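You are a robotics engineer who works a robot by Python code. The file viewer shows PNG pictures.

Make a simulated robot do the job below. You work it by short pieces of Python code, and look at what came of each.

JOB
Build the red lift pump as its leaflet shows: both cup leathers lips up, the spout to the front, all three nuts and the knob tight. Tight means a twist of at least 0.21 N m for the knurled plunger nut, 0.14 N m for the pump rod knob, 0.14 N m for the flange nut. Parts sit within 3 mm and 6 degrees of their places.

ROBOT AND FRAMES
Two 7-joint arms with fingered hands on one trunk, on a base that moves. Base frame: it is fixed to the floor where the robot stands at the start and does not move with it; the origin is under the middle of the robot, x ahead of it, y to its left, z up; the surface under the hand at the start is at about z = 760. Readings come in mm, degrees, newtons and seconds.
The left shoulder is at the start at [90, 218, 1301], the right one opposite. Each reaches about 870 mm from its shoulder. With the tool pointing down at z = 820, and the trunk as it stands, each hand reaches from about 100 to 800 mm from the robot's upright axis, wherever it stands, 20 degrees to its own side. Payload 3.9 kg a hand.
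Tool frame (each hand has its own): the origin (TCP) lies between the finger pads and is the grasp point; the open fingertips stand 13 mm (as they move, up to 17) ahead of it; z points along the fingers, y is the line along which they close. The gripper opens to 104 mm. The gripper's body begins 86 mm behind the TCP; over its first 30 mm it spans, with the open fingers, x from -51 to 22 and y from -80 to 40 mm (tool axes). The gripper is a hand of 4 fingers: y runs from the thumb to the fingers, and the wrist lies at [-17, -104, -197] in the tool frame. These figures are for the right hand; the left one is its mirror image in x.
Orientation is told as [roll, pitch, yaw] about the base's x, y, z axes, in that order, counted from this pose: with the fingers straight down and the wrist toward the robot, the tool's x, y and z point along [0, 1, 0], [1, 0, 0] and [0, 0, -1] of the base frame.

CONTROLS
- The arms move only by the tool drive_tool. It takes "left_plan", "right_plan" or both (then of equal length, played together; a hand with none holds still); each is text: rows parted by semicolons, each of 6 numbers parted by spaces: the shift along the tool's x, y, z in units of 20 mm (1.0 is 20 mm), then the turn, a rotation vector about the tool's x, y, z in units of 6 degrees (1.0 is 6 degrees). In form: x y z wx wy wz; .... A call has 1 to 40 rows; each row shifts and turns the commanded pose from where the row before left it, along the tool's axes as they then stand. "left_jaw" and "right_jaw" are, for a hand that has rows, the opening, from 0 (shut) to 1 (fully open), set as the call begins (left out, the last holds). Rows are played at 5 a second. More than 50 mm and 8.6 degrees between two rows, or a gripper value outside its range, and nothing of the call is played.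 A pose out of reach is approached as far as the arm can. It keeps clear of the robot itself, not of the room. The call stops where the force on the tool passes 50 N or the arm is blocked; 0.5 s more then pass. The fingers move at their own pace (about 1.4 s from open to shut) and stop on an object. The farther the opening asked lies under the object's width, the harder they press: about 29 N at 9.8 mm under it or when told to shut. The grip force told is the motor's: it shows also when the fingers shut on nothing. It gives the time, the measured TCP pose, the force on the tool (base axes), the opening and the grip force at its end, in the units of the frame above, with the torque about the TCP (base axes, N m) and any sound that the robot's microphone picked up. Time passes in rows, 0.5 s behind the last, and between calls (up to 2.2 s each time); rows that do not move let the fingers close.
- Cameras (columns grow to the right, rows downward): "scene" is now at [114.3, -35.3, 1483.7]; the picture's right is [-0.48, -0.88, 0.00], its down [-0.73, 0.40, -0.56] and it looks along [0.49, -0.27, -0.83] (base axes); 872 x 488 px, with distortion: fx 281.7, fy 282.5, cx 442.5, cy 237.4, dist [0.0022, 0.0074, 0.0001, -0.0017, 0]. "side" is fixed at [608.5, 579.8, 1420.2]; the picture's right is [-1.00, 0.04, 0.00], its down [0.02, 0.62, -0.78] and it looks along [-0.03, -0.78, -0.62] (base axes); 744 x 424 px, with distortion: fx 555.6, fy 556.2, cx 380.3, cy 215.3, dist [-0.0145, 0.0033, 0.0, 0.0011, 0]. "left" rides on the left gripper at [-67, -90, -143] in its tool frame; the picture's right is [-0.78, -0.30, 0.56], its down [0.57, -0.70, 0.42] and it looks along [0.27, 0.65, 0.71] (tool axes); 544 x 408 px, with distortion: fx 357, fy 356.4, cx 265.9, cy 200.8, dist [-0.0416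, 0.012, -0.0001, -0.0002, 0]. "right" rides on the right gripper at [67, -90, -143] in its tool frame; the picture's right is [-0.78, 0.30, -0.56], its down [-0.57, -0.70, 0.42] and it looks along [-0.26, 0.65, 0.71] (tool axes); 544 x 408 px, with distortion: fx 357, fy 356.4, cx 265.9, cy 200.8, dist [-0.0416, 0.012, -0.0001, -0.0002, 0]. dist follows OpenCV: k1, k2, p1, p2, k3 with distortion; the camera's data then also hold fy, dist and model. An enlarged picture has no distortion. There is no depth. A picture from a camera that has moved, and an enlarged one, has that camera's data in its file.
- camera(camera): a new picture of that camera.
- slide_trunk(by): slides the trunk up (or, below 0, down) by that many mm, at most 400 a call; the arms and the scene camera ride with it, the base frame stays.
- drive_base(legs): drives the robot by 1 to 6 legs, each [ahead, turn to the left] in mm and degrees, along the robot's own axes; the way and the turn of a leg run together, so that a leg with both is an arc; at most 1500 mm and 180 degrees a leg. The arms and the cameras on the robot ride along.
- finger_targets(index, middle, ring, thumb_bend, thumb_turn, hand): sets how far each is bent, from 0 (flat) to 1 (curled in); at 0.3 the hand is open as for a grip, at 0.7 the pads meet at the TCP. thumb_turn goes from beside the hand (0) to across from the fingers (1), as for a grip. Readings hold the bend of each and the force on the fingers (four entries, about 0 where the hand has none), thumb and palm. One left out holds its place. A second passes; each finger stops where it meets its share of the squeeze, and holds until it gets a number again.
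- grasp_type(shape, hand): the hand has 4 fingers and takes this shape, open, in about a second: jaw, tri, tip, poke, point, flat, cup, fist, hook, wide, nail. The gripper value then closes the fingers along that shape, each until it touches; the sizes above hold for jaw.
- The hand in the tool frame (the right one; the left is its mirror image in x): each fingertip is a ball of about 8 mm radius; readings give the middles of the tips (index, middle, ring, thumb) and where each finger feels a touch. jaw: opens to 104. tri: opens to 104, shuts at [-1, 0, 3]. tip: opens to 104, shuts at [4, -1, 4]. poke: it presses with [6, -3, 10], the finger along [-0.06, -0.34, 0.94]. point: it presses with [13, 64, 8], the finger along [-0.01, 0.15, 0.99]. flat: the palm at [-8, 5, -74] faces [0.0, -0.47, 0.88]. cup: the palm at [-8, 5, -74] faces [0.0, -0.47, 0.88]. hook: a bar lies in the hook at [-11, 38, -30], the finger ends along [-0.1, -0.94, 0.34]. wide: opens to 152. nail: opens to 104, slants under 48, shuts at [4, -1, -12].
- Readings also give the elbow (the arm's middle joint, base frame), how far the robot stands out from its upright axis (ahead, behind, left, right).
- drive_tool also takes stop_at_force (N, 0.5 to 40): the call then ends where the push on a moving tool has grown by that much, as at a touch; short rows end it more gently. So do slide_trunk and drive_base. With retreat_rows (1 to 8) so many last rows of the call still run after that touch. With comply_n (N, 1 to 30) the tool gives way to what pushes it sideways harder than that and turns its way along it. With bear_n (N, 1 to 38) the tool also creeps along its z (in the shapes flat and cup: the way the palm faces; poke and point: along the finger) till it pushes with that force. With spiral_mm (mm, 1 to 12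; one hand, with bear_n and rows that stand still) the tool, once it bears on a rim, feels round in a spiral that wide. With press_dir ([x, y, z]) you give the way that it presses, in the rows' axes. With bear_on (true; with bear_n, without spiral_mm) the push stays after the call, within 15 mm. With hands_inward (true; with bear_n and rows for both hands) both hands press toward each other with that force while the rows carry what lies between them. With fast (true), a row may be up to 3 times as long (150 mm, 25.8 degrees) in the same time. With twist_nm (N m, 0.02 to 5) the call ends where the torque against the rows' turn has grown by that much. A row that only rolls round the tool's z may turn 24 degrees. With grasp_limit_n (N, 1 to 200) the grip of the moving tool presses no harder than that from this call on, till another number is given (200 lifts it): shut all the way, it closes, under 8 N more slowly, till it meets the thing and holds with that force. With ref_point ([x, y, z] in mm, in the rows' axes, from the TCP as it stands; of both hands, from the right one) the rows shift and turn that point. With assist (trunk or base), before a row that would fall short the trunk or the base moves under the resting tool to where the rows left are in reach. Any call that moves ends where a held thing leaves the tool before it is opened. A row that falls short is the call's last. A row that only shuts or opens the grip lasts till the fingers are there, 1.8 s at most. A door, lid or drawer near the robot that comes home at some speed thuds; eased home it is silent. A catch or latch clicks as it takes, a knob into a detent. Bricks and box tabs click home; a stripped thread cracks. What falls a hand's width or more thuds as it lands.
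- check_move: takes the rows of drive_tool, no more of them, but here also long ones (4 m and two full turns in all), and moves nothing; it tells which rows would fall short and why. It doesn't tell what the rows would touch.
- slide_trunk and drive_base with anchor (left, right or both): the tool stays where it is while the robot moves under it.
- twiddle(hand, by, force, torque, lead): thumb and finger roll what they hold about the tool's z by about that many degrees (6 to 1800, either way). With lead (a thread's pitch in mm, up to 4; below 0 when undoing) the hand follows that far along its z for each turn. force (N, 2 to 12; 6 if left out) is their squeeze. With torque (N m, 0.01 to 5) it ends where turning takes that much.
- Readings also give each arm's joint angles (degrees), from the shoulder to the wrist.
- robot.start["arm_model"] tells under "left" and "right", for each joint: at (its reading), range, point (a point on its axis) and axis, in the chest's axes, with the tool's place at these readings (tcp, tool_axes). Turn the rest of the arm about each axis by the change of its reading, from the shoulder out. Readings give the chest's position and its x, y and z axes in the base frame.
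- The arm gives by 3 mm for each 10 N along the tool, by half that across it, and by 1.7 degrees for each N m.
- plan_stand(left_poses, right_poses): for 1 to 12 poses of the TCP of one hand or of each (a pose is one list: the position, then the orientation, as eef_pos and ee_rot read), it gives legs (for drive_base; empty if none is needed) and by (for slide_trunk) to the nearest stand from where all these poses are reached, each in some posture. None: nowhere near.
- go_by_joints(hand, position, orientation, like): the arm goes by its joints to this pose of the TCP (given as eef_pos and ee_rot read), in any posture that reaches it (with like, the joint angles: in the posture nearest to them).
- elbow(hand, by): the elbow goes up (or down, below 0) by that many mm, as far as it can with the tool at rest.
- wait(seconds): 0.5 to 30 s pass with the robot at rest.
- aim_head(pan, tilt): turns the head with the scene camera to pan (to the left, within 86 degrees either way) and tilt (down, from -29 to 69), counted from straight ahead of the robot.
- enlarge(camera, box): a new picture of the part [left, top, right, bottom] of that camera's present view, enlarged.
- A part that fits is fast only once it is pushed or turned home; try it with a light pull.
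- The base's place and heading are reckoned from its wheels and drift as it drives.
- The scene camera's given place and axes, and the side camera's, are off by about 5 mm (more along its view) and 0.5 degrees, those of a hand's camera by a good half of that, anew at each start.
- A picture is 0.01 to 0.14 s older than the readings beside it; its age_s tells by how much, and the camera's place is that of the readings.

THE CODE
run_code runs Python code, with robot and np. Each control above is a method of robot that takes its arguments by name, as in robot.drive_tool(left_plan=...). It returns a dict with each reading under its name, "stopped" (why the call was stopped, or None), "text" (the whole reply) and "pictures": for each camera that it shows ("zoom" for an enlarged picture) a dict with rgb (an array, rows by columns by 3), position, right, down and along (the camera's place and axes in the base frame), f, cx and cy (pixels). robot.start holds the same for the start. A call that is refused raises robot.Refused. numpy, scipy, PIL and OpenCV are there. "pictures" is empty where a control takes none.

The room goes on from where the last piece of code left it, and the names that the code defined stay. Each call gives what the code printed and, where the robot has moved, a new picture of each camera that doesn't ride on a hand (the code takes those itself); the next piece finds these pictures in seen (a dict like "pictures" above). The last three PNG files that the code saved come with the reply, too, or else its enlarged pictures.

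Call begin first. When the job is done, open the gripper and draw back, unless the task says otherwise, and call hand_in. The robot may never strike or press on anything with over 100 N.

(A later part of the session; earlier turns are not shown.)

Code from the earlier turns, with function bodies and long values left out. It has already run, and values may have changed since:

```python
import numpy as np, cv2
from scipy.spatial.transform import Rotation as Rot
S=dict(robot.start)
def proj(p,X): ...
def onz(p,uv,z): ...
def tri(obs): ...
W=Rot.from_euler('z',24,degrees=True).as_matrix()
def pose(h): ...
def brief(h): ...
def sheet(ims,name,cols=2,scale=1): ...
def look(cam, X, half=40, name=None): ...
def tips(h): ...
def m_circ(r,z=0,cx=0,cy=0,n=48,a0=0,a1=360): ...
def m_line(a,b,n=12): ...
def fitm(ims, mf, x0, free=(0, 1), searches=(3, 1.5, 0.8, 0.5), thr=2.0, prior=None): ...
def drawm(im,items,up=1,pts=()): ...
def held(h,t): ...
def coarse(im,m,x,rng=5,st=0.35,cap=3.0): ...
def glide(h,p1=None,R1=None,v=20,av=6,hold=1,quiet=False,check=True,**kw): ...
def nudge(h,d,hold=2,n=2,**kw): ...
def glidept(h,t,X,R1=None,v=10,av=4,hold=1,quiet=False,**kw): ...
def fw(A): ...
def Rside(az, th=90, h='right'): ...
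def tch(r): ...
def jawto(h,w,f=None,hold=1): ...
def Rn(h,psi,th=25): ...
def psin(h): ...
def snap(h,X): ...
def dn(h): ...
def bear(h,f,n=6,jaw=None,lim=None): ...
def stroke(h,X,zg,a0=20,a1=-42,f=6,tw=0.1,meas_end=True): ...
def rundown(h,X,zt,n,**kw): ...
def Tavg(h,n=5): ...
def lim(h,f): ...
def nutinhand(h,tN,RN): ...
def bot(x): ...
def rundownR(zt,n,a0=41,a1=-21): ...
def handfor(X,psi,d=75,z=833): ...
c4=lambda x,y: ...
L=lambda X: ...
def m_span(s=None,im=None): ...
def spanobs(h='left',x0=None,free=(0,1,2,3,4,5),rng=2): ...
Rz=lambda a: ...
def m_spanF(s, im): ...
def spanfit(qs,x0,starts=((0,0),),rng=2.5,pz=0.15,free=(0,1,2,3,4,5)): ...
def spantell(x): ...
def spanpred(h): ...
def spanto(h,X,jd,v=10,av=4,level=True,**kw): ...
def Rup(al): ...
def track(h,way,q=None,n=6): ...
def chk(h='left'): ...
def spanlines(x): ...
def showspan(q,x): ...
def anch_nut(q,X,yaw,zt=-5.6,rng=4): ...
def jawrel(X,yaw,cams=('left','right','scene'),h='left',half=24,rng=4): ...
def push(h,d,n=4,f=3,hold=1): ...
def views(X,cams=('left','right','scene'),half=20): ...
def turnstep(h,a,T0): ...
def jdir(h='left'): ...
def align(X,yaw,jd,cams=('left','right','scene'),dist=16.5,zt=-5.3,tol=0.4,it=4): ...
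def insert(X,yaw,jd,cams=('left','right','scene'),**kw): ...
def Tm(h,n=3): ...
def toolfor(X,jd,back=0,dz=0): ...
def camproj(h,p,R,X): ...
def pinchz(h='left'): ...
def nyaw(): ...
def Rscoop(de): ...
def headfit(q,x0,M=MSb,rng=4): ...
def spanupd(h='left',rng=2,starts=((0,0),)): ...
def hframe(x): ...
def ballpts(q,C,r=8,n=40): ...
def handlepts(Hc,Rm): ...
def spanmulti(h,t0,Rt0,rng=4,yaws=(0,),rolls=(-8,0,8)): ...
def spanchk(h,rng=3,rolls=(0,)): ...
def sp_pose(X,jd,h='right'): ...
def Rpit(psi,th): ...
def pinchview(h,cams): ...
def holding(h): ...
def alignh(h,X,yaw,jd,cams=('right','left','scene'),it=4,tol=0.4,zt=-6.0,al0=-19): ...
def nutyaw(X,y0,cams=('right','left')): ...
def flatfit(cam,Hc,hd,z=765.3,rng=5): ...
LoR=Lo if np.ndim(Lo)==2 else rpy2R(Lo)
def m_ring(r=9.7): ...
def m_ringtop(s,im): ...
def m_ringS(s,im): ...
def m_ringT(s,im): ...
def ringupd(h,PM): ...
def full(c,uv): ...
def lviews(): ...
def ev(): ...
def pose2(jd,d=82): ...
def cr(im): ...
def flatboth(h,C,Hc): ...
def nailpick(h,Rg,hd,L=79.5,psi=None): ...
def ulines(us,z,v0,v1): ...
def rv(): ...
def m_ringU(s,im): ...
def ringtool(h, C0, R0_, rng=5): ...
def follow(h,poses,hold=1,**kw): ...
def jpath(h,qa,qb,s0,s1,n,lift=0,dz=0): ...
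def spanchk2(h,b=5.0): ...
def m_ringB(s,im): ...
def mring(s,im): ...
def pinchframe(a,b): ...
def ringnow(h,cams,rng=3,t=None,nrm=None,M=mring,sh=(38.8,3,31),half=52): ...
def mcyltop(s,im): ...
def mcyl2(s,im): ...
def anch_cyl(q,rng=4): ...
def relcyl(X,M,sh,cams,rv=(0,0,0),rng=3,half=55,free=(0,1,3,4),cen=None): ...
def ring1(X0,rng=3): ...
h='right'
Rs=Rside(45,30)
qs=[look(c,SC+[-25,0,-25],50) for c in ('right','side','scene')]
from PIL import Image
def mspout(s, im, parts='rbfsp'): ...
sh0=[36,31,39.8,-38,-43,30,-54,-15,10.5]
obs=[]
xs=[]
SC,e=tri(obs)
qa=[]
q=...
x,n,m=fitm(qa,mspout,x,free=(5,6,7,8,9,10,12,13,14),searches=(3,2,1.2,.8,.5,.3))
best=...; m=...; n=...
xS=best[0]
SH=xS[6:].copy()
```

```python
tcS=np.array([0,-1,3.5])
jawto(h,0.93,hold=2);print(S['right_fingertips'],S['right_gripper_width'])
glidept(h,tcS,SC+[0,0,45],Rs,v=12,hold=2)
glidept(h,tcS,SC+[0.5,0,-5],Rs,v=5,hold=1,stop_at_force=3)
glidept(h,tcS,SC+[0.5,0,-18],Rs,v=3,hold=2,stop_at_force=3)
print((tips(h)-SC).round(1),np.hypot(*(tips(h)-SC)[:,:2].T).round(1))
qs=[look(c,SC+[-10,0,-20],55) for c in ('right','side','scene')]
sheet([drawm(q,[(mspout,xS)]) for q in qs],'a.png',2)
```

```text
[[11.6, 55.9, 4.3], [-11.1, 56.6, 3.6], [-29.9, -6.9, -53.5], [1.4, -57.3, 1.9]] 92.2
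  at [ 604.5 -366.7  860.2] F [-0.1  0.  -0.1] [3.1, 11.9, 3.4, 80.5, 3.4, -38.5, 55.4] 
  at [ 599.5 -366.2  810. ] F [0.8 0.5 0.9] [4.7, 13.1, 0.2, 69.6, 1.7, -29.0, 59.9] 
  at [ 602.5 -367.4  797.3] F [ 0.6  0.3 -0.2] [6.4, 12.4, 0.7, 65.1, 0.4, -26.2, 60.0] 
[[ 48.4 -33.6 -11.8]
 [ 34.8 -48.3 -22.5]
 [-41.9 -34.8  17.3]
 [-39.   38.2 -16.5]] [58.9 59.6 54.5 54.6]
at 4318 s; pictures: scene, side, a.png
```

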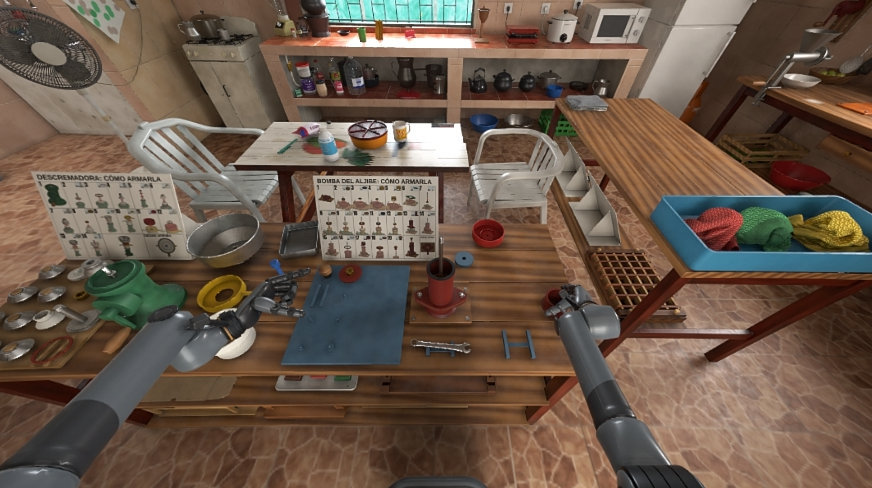

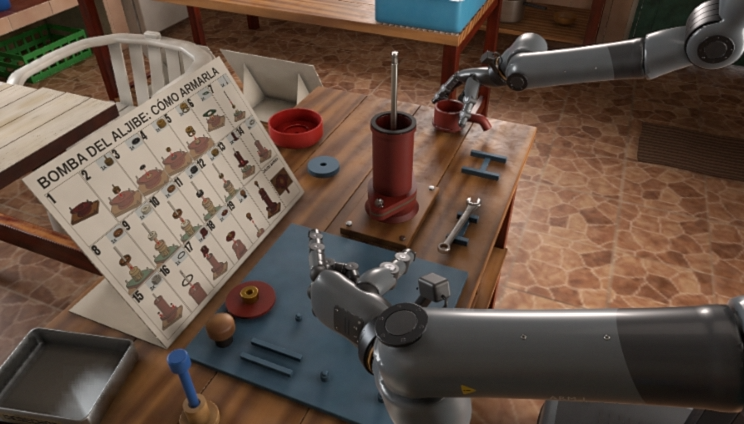

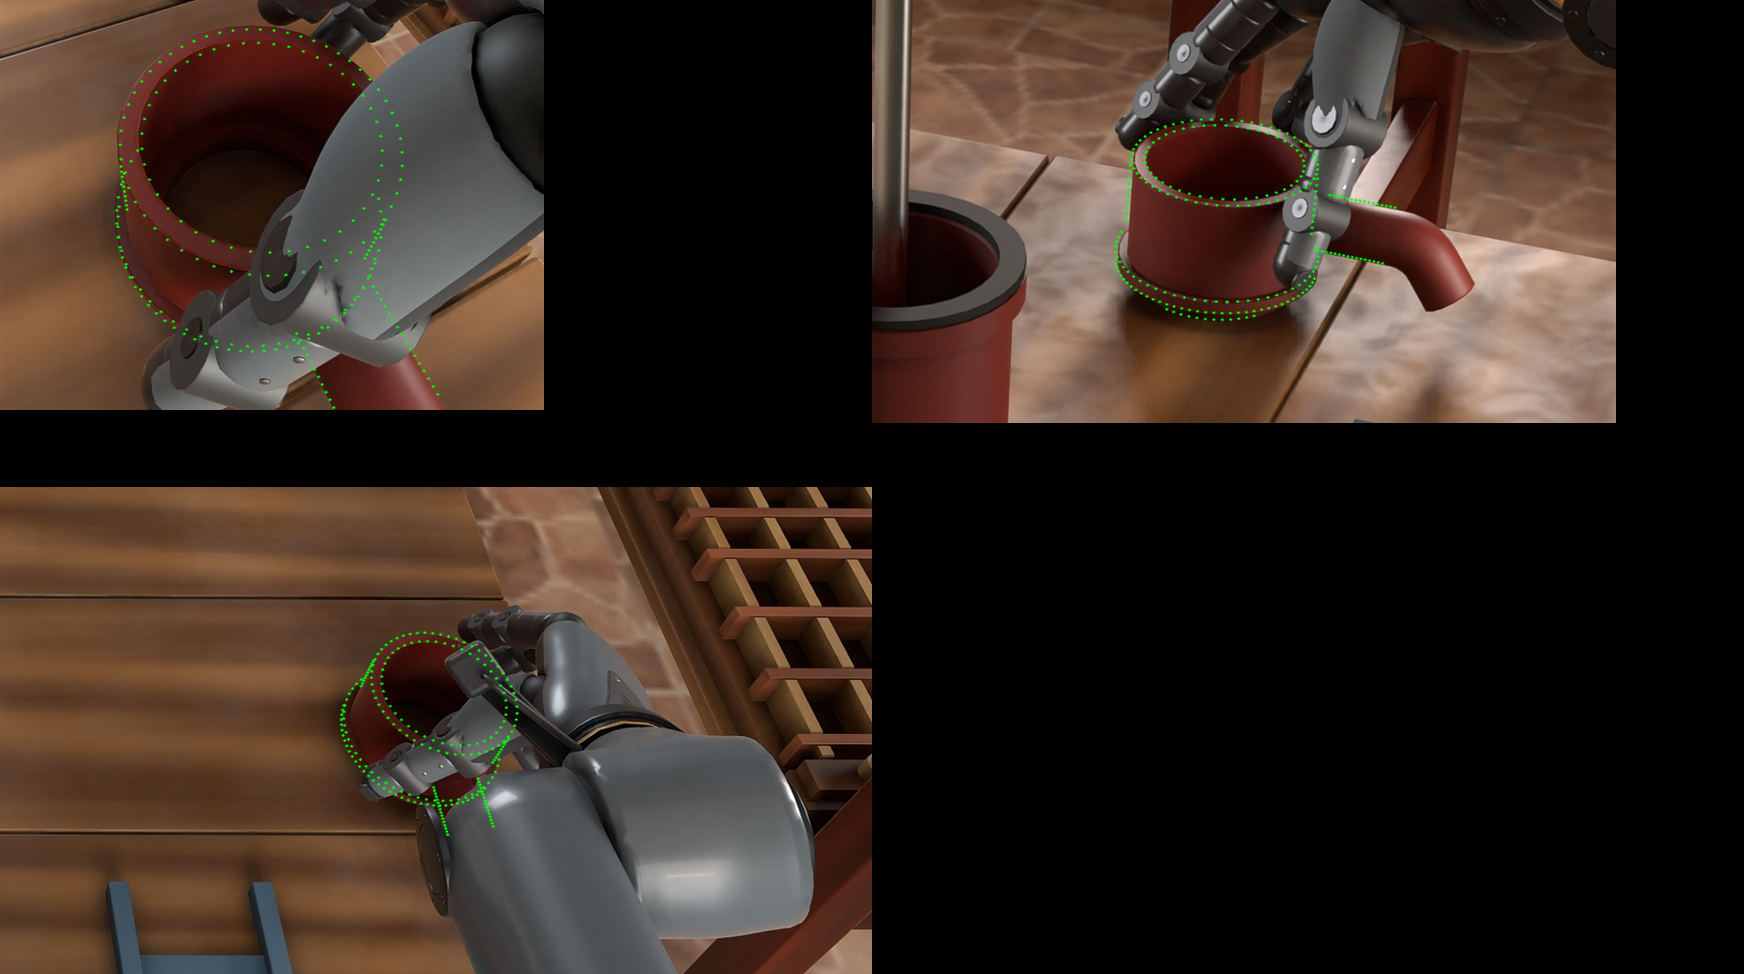

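```python
nudge(h,[-0.8,1.0,-1],hold=2)
jawto(h,0.3,f=5,hold=6);brief(h);print(tch(S))
lim(h,10);brief(h);print(tch(S))
lim(h,16);brief(h);print(tch(S));print((tips(h)-SC).round(1),np.hypot(*(tips(h)-SC)[:,:2].T).round(1))
qs=[look(c,SC+[-10,0,-20],55) for c in ('right','side')]
sheet([drawm(q,[(mspout,xS)]) for q in qs],'a.png',2)
```

```text
right p [ 601.9 -368.8  798.1] rpy [ 29.8  -0.4 -45. ] F [-0.6  0.3 -0.8] T [-0.02  0.04 -0.01] w 66.0 gf 5.2 ff [2.7, 1.6, 0.0, 0.0, 5.5, 0.0] stop: None
['right_touch: [[9.5, 36.2, 3.8], [-9.6, 35.6, 4.6], -, [0.5, -34.8, 3.7]]']
right p [ 602.  -369.2  798.4] rpy [ 29.8  -0.5 -45. ] F [-0.6  1.6 -0.9] T [-0.03  0.02 -0.05] w 67.1 gf 9.9 ff [5.1, 3.5, 0.0, 0.0, 9.4, 0.1] stop: None
['right_touch: [[9.9, 35.8, 4.3], [-10.3, 35.4, 4.4], -, [0.5, -35.3, 4.1]]']
right p [ 601.9 -369.   798.4] rpy [ 29.8  -0.4 -45. ] F [-0.6  1.1 -0.8] T [ 0.01  0.01 -0.01] w 66.2 gf 15.8 ff [7.7, 6.3, 0.1, 0.0, 14.7, 0.1] stop: None
['right_touch: [[10.3, 35.4, 4.4], [-10.7, 36.2, 5.4], -, [1.6, -34.3, 3.6]]']
[[ 36.  -23.5 -13.9]
 [ 23.8 -37.5 -25.1]
 [-44.1 -39.2  23.7]
 [-27.4  27.7 -19.8]] [43.  44.4 59.  39. ]
at 4321 s; pictures: scene, side, a.png
```

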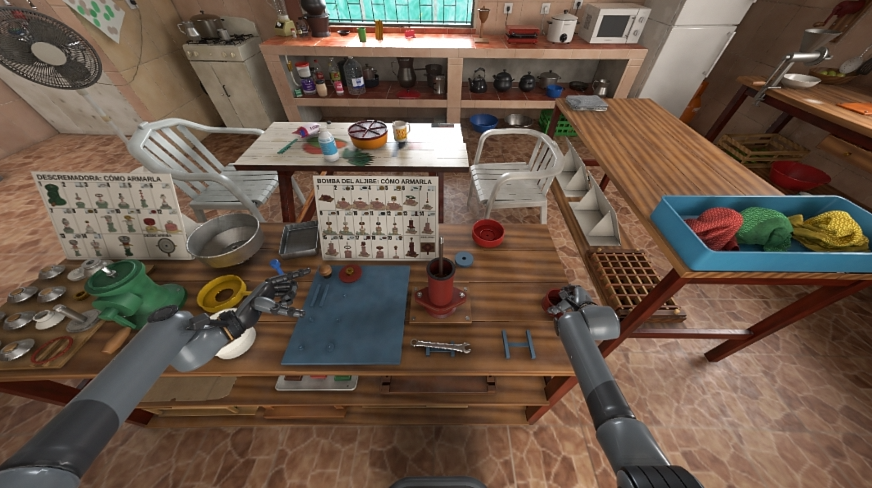

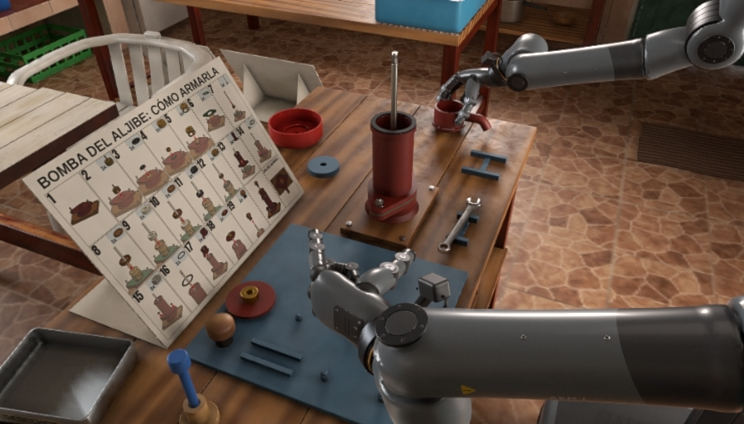

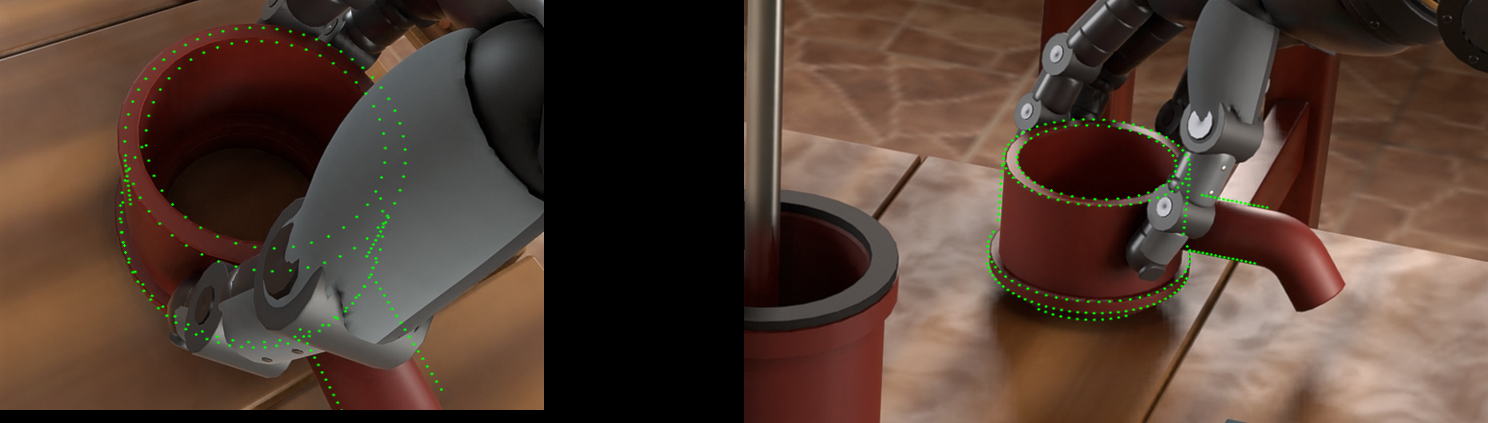

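```python
p,R=pose(h);SPO=(R.T@(SC-p),R.T@Rz(-0.8))
glide(h,p+[0,0,30],v=3,hold=3);print(tch(S),Tm(h,2)[1])
def spoutfit(cams,rng=3,parts='rbfp',anch=None,half=58):
    p,R=pose(h);X=p+R@SPO[0];Rm=R@SPO[1];mspout.at=X;mspout.R=Rm;rv=np.degrees(Rot.from_matrix(Rm).as_rotvec())
    M=lambda s,im:mspout(s,im,parts);obs=[];qq=[]
    for c in cams:
        q=look(c,X+[-12,0,-30],half)
        if anch is not None: q=anch(q)
        x,n,m=fitm([q],M,coarse(q,M,np.r_[X,rv,SH],rng,st=0.25),free=(0,1,3,4,5),searches=(1.5,1,.6,.4),prior=np.array([0,0,.05,.05,.05]))
        print('  ',c,q.get('fit',''),x[:6].round(1),n,m);obs.append((q,proj(q,x[:3])));qq.append(q)
    Y,e=tri(obs);qa=[]
    for q,uv in obs:
        q2=dict(q);q2['position']=q['position']+(Y-onz(q,uv,Y[2]));qa.append(q2)
    x,n,m=fitm(qa,M,np.r_[Y,rv,SH],free=(0,1,2,3,4,5),searches=(1.2,.8,.5,.35));print('  all',x[:6].round(2),n,m,e,'pred',X.round(1),rv.round(1))
    return x,[drawm(q,[(M,x)]) for q in qa]
x,ims=spoutfit(('right','side','scene'))
sheet(ims,'a.png',2)
```

```text
right p [ 601.  -366.7  827.8] rpy [ 29.7  -0.2 -44.5] F [-0.3  0.1 -5. ] T [-0.04 -0.13 -0.03] w 65.5 gf 16.1 ff [9.0, 5.9, 0.1, 0.1, 14.8, 0.0] stop: None
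['right_touch: [[10.4, 36.3, 3.3], [-9.7, 35.1, 4.0], -, [2.8, -33.8, 3.4]]'] [ 0.07  0.09 -4.92]
   right  [ 601.8 -363.5  843.9    0.3    0.5    0.1] 44 0.17
   side  [ 597.8 -362.5  843.9    1.1   -1.9    5.1] 56 0.2
   scene  [ 603.1 -362.8  843.9    0.8   -1.1    1.2] 50 0.22
  all [ 599.97 -362.6   845.15    1.02   -0.52   -0.14] 112 0.23 [1.09, 2.64, 1.83] pred [ 600.8 -364.3  843.9] [ 0.1  0.2 -0.3]
at 4326 s; pictures: scene, side, a.png
```

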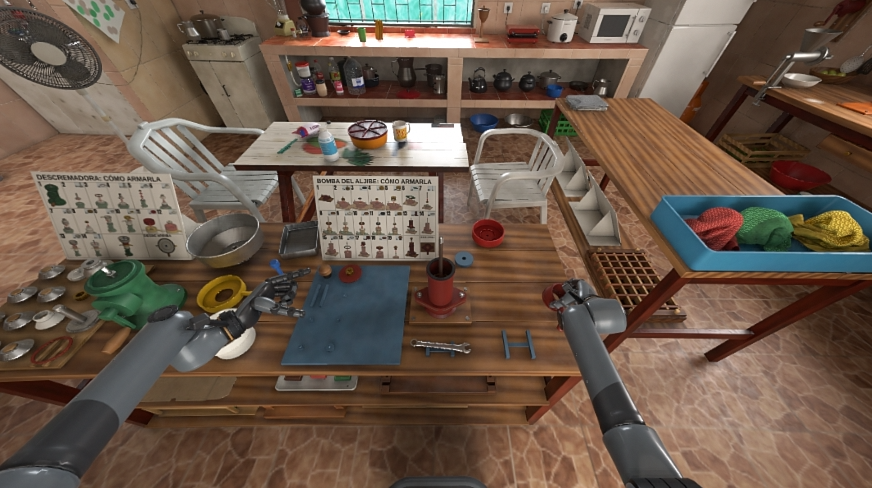

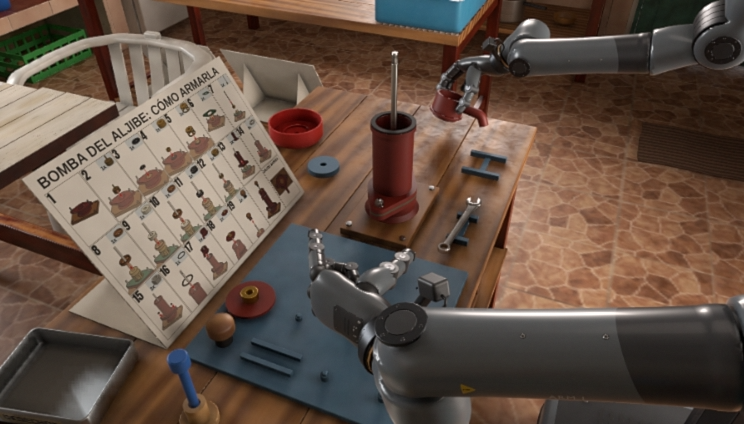

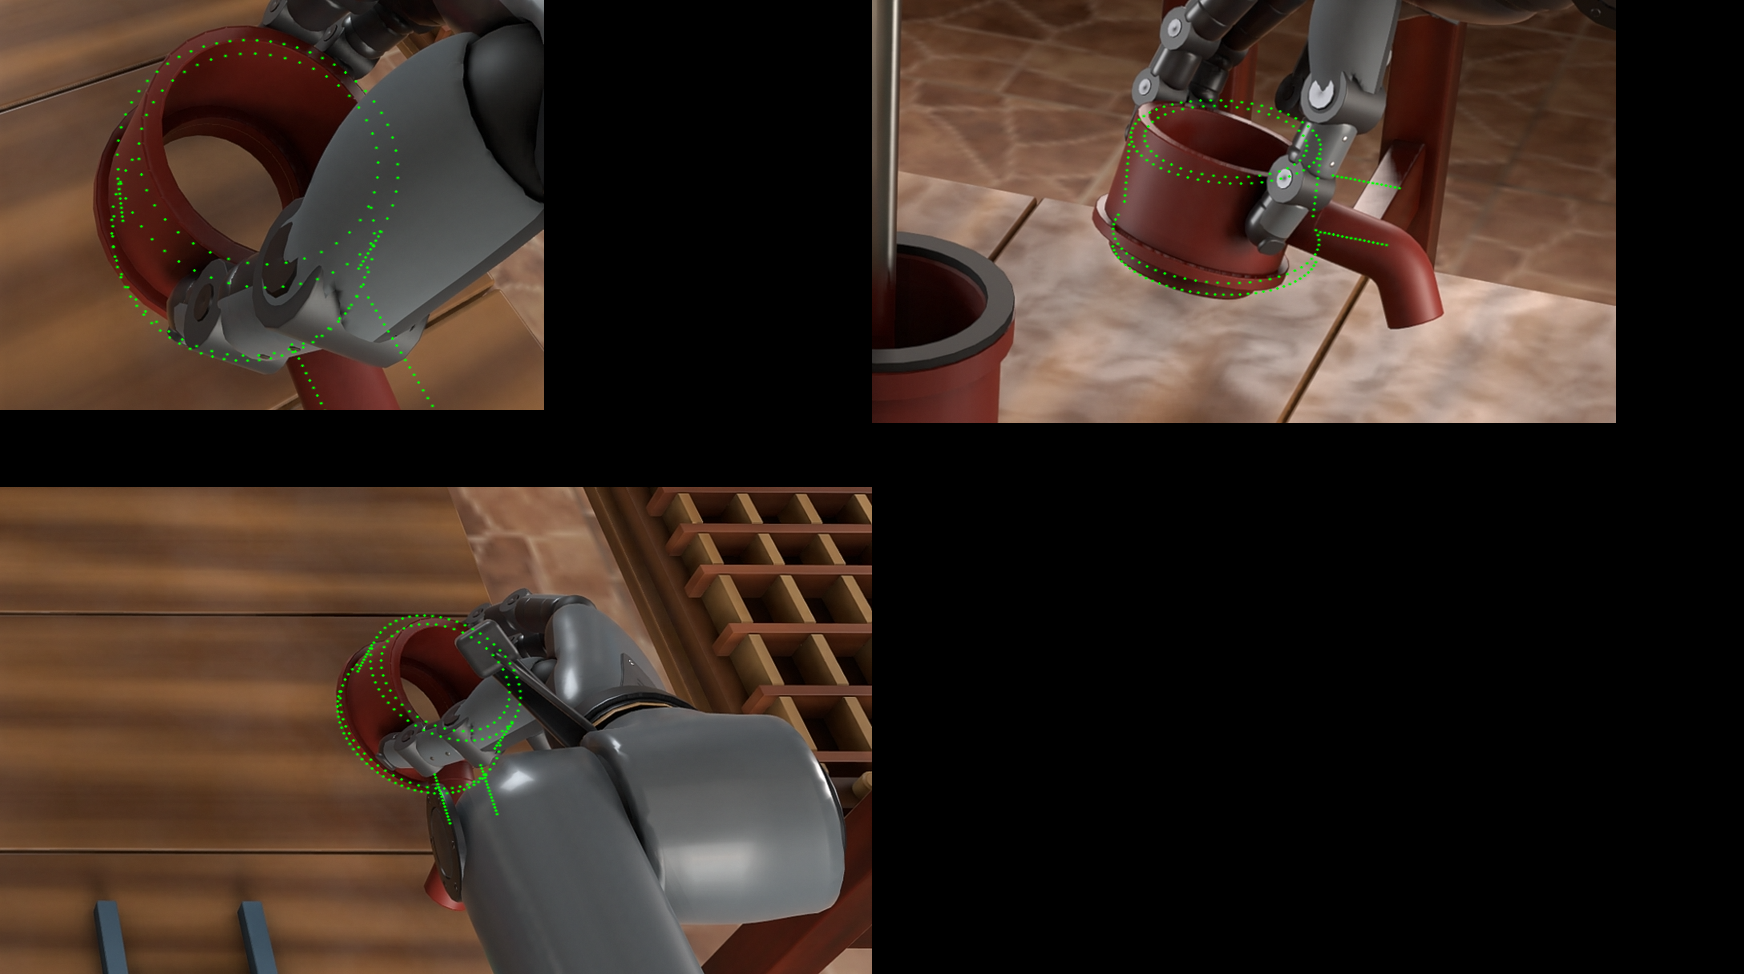

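```python
p,R=pose(h);qq=[look(c,held(h,SPO[0])+[-12,0,-30],58) for c in ('right','side','scene')]
def spoutsearch(qq,cands,parts='rbfp'):
    res=[];M=lambda s,im:mspout(s,im,parts)
    for X,Rm in cands:
        mspout.at=X;mspout.R=Rm;rv=np.degrees(Rot.from_matrix(Rm).as_rotvec());obs=[];nn=0
        for q in qq:
            x,n,m=fitm([q],M,coarse(q,M,np.r_[X,rv,SH],5,st=0.3),free=(0,1),searches=(1.5,1));obs.append((q,proj(q,x[:3])))
        Y,e=tri(obs);qa=[]
        for q,uv in obs:
            q2=dict(q);q2['position']=q['position']+(Y-onz(q,uv,Y[2]));qa.append(q2)
        x,n,m=fitm(qa,M,np.r_[Y,rv,SH],free=(0,1,2,3,4,5),searches=(2,1.2,.8,.5,.35));print('  ',rv.round(0),x[:6].round(1),n,m,e);res.append((n,x,qa))
    n,x,qa=max(res,key=lambda t:t[0]);mspout.at=x[:3];mspout.R=Rot.from_rotvec(np.radians(x[3:6])).as_matrix()
    return x,[drawm(q,[(M,x)]) for q in qa]
piv=held(h,tcS);cands=[]
for a in (14,17,20,23):
    Q=Rot.from_rotvec(R[:,1]*np.radians(a)).as_matrix();cands.append((piv+Q@(held(h,SPO[0])-piv),Q@R@SPO[1]))
x,ims=spoutsearch(qq,cands)
sheet(ims,'a.png',2)
```

```text
[ 10. -10.  -0.] [ 600.4 -368.7  843.    12.5  -10.5    1.2] 197 0.2 [2.61, 1.05, 1.58]
   [ 12. -12.  -0.] [ 600.3 -368.8  842.1   13.1  -11.5   -1.9] 321 0.14 [2.55, 1.42, 1.16]
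   [ 14. -14.  -0.] [ 601.  -369.   841.7   13.1  -11.5   -1.7] 263 0.16 [2.29, 0.69, 1.65]
   [ 17. -16.  -0.] [ 600.6 -370.1  840.8   15.   -14.1   -2.3] 173 0.2 [1.22, 0.24, 1.26]
at 4326 s; pictures: a.png
```

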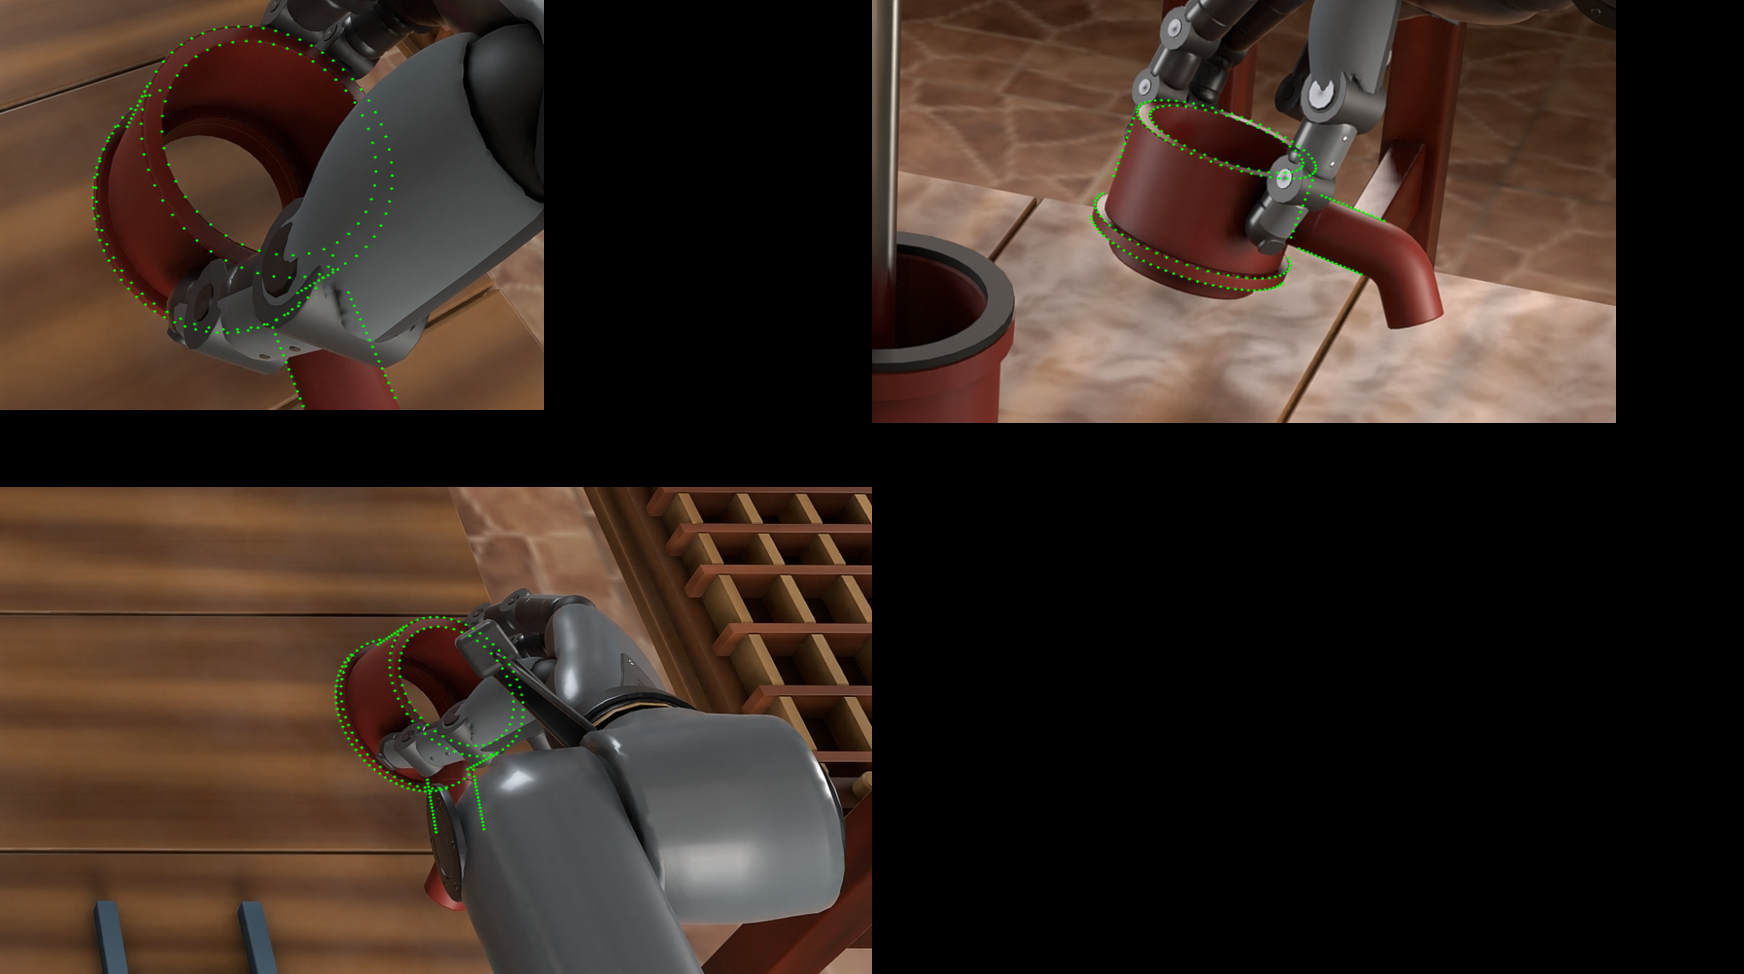

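```python
def setSPO(x):
    global SPO
    p,R=pose(h);SPO=(R.T@(x[:3]-p),R.T@Rot.from_rotvec(np.radians(x[3:6])).as_matrix());print('  in tool',SPO[0].round(1),SPO[1][:,2].round(3))
setSPO(x)
lim(h,22)
glidept(h,SPO[0],SC+[0,0,12],SPO[1].T,v=3,av=1.5,hold=2);print(tch(S))
x,ims=spoutfit(('right','side','scene'));setSPO(x)
sheet(ims,'a.png',2)
```

```text
in tool [  5.3   0.9 -13.4] [ 0.21  0.01 -0.98]
  at [ 602.2 -368.   826.9] F [-0.1 -0.2 -5.3] [9.5, 12.2, -2.7, 67.2, -12.3, -43.0, 60.8] 
['right_touch: [[10.3, 36.2, 4.2], [-10.1, 35.9, 4.2], -, [1.1, -35.1, 2.9]]']
   right  [ 602.9 -367.9  826.9    1.5   -1.4   -0.2] 118 0.09
   side  [ 598.8 -367.3  826.9    1.9   -1.7    0.7] 139 0.12
   scene  [ 599.2 -367.9  826.9    2.    -0.6   -6.2] 55 0.17
  all [ 600.87 -368.62  826.09    1.78   -1.55   -0.23] 244 0.17 [2.32, 1.55, 0.86] pred [ 602.2 -368.   826.9] [ 0.3  0.  -0.3]
  in tool [  3.8   0.4 -12.9] [ 0.18  0.01 -0.98]
at 4331 s; pictures: scene, side, a.png
```

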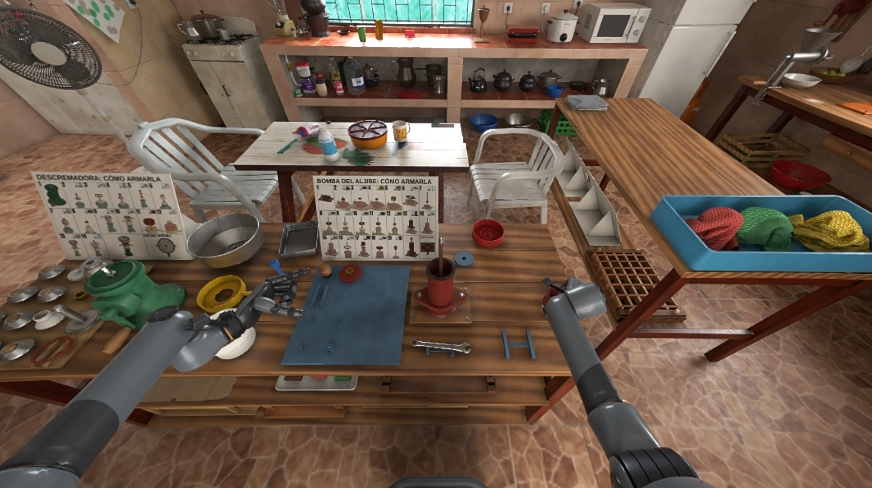

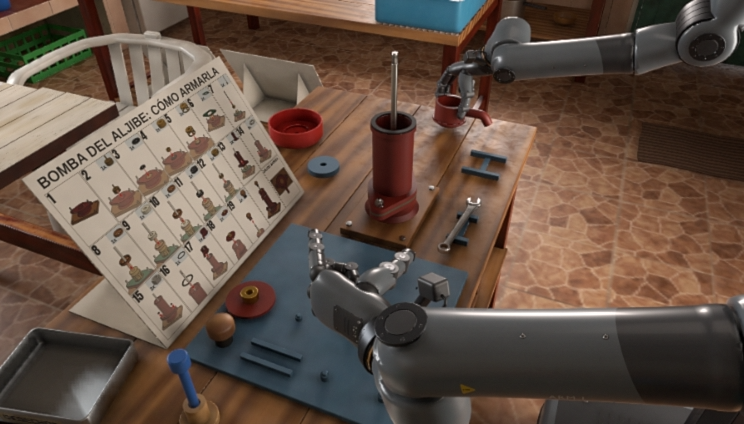

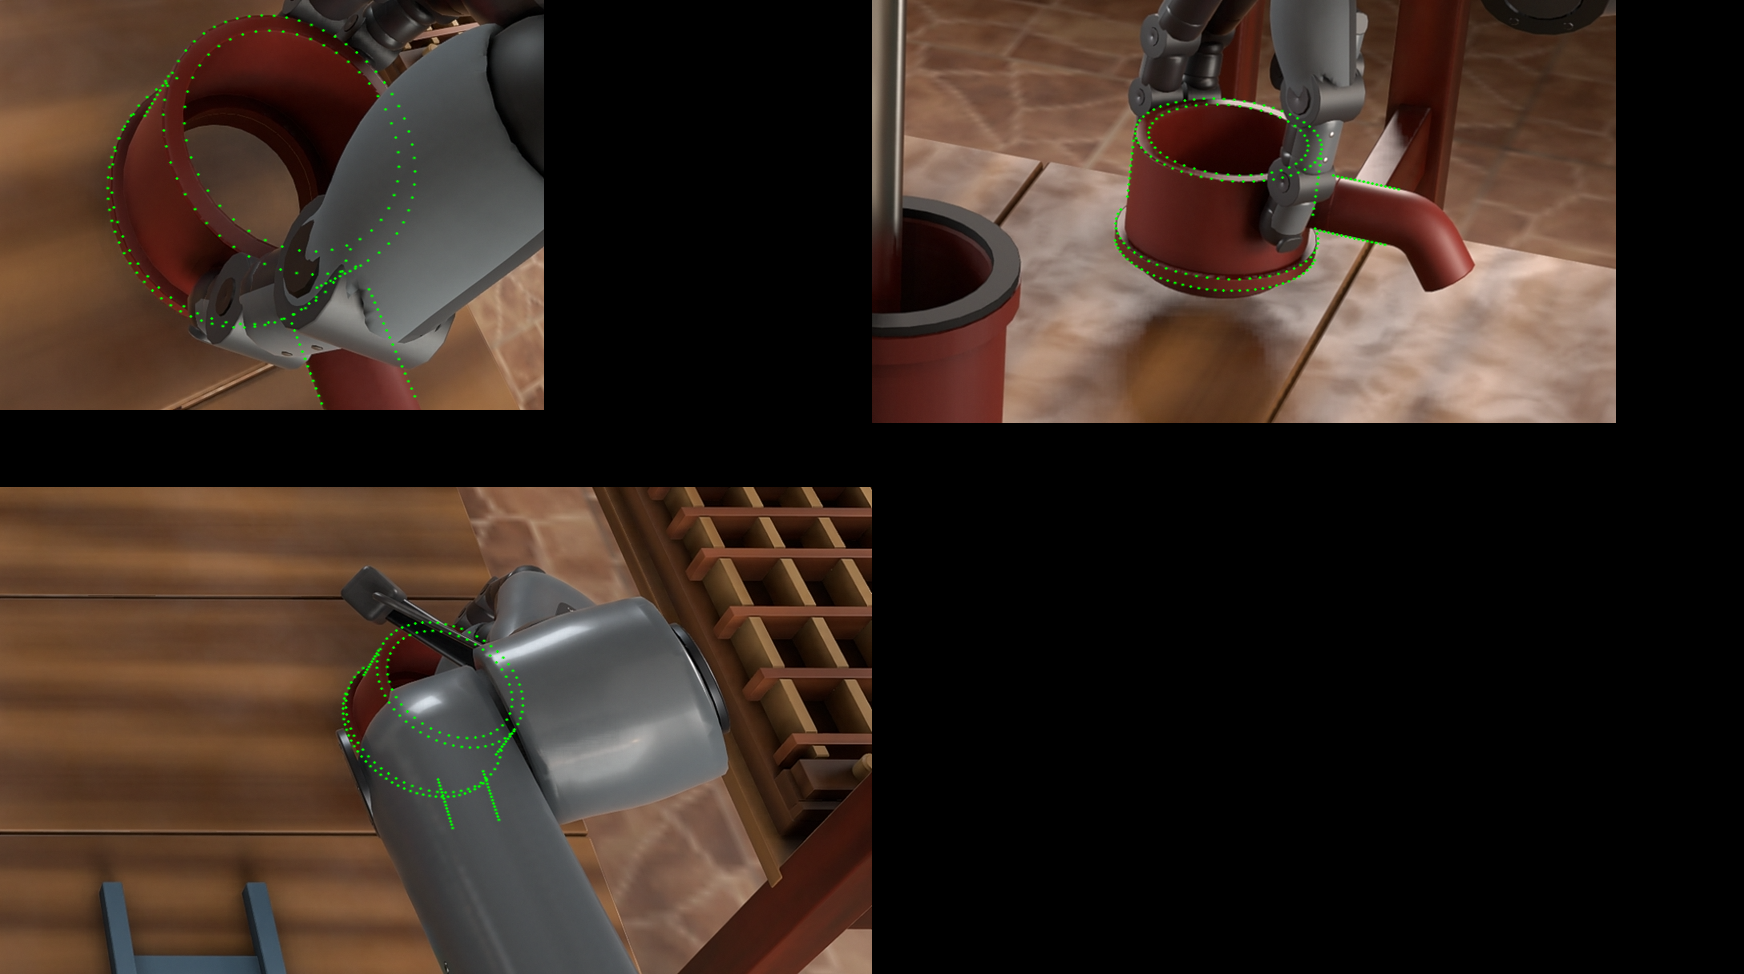

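```python
glidept(h,SPO[0],SC+[0,0,5],Rot.from_rotvec(np.radians([-0.7,0.7,0])).as_matrix()@SPO[1].T,v=2,av=1,hold=2)
r=push(h,[0,0,-8],n=12,f=3.5,hold=1)
for k in range(5):
    f=Tm(h,1)[1];print(f.round(1),(W@np.array(S[h+'_torque'])).round(2))
    if f[2]>-0.7: break
    nudge(h,[0,0,-0.5],hold=1)
x,ims=spoutfit(('right','side'))
sheet(ims,'a.png',2)
```

```text
at [ 601.2 -366.1  820.5] F [-0.   0.1 -5. ] [10.9, 11.8, -3.6, 64.6, -15.5, -44.3, 61.9] 
right p [ 602.1 -367.5  800.1] rpy [  9.3  -0.7 -42.3] F [ 0.4  0.2 -3.1] T [ 0.01 -0.1   0.01] w 60.9 gf 21.7 ff [11.2, 9.1, 0.0, 0.1, 20.3, 0.0] stop: stopped in row 12 (right hand): the force on the tool changed by as much as was asked; the commanded pose now lies on the row's line, as far along as the tool got
[-0.4 -0.1 -4.2] [-0.   -0.09 -0.02]
[ 0.1  0.1 -2.7] [ 0.06 -0.07  0.01]
[-0.4  0.2 -2.5] [ 0.02 -0.09  0.02]
[ 0.2 -0.7 -0.6] [-0.01 -0.12  0.01]
   right  [ 602.2 -367.2  813.2   -0.2   -0.5   -0.1] 100 0.14
   side  [ 600.7 -368.5  813.2    0.1   -0.2    0.2] 155 0.12
  all [ 600.96 -366.64  814.41   -0.04    0.03   -0.35] 249 0.11 [0.82, 0.82] pred [ 601.  -366.2  813.2] [-0.8  0.5  0. ]
at 4339 s; pictures: scene, side, a.png
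```

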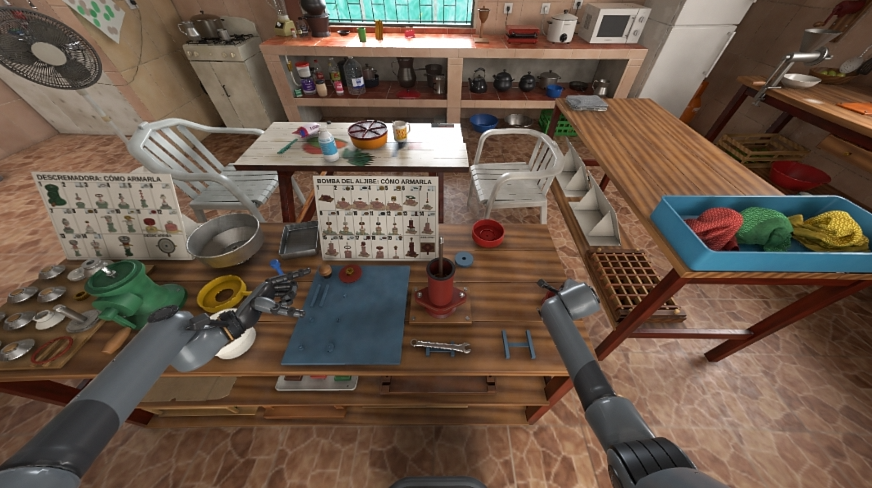

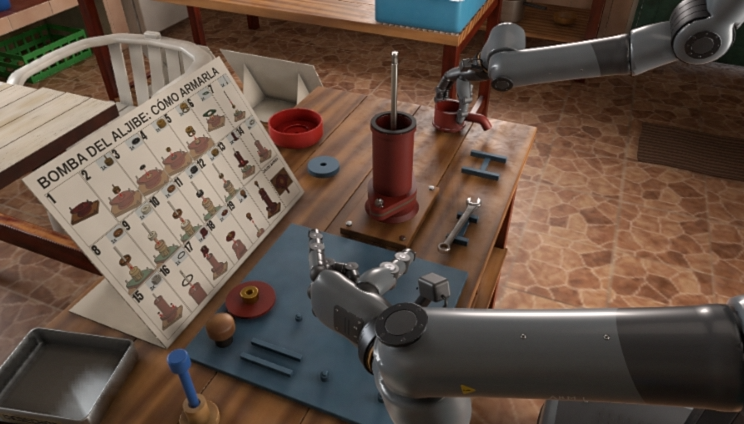

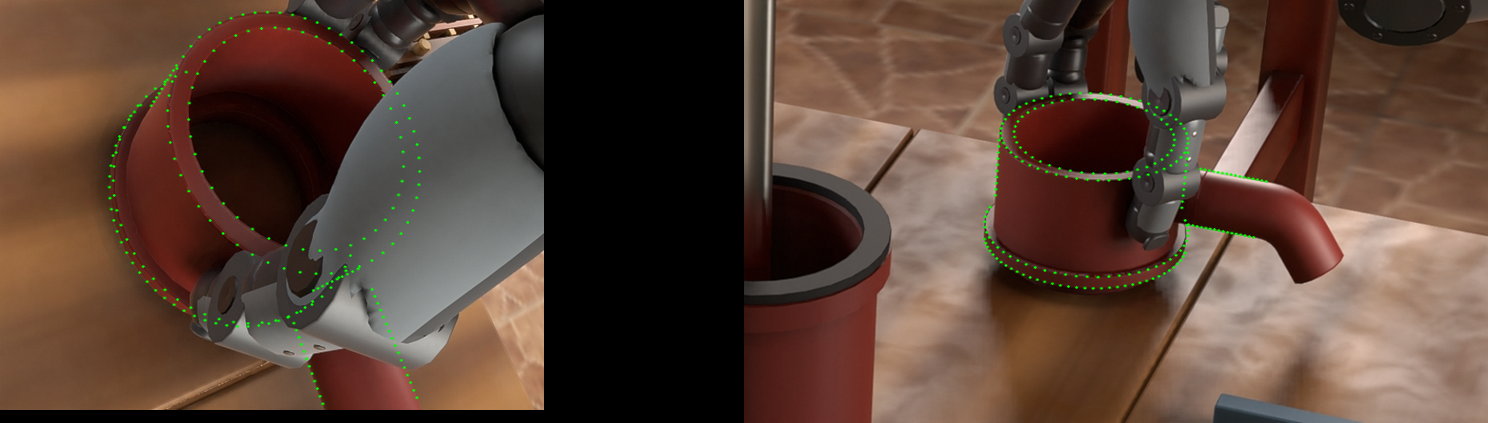

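```python
lim(h,10);lim(h,4);jawto(h,0.88,hold=5);brief(h)
SPO_keep=SPO
x,ims=spoutfit(('right','side'));SC=x[:3].copy();SC[2]=814.5;print(SC)
Rs=Rside(47,33)
glidept(h,tcS,SC+fw(227)*7.5+[0,0,-17.5],Rs,v=2,av=2,hold=2,stop_at_force=2.5)
print((tips(h)-SC).round(1),np.hypot(*(tips(h)-SC)[:,:2].T).round(1))
xS[:6]=x[:6]
qs=[look(c,SC+[-10,0,-20],55) for c in ('right','side')]
sheet([drawm(q,[(mspout,xS)]) for q in qs],'a.png',2)
```

```text
right p [ 600.1 -367.2  798.6] rpy [  9.   -0.7 -42.4] F [ 0.2  0.4 -0.4] T [ 0.01 -0.01  0.01] w 90.5 gf 0.1 ff [0.1, 0.0, 0.1, 0.0, 0.0, 0.1] stop: None
   right  [ 604.5 -368.   811.9   -1.4   -1.3    0.9] 95 0.1
   side  [ 601.3 -370.9  811.9   -0.    -0.3    0.5] 139 0.13
  all [ 601.84 -366.93  814.33   -0.      0.17   -0.26] 217 0.13 [1.77, 1.77] pred [ 601.5 -366.   811.9] [-0.9  0.7  0. ]
[ 601.84 -366.93  814.5 ]
  at [ 597.  -370.9  796.5] F [ 0.5  0.5 -0.2] [4.7, 17.0, -3.2, 66.2, 9.5, -23.2, 58.1] 
[[ 41.4 -32.7 -11.8]
 [ 29.  -48.4 -24.4]
 [-48.1 -41.8  13.8]
 [-44.6  32.6 -18.1]] [52.7 56.4 63.7 55.2]
at 4348 s; pictures: scene, side, a.png
```

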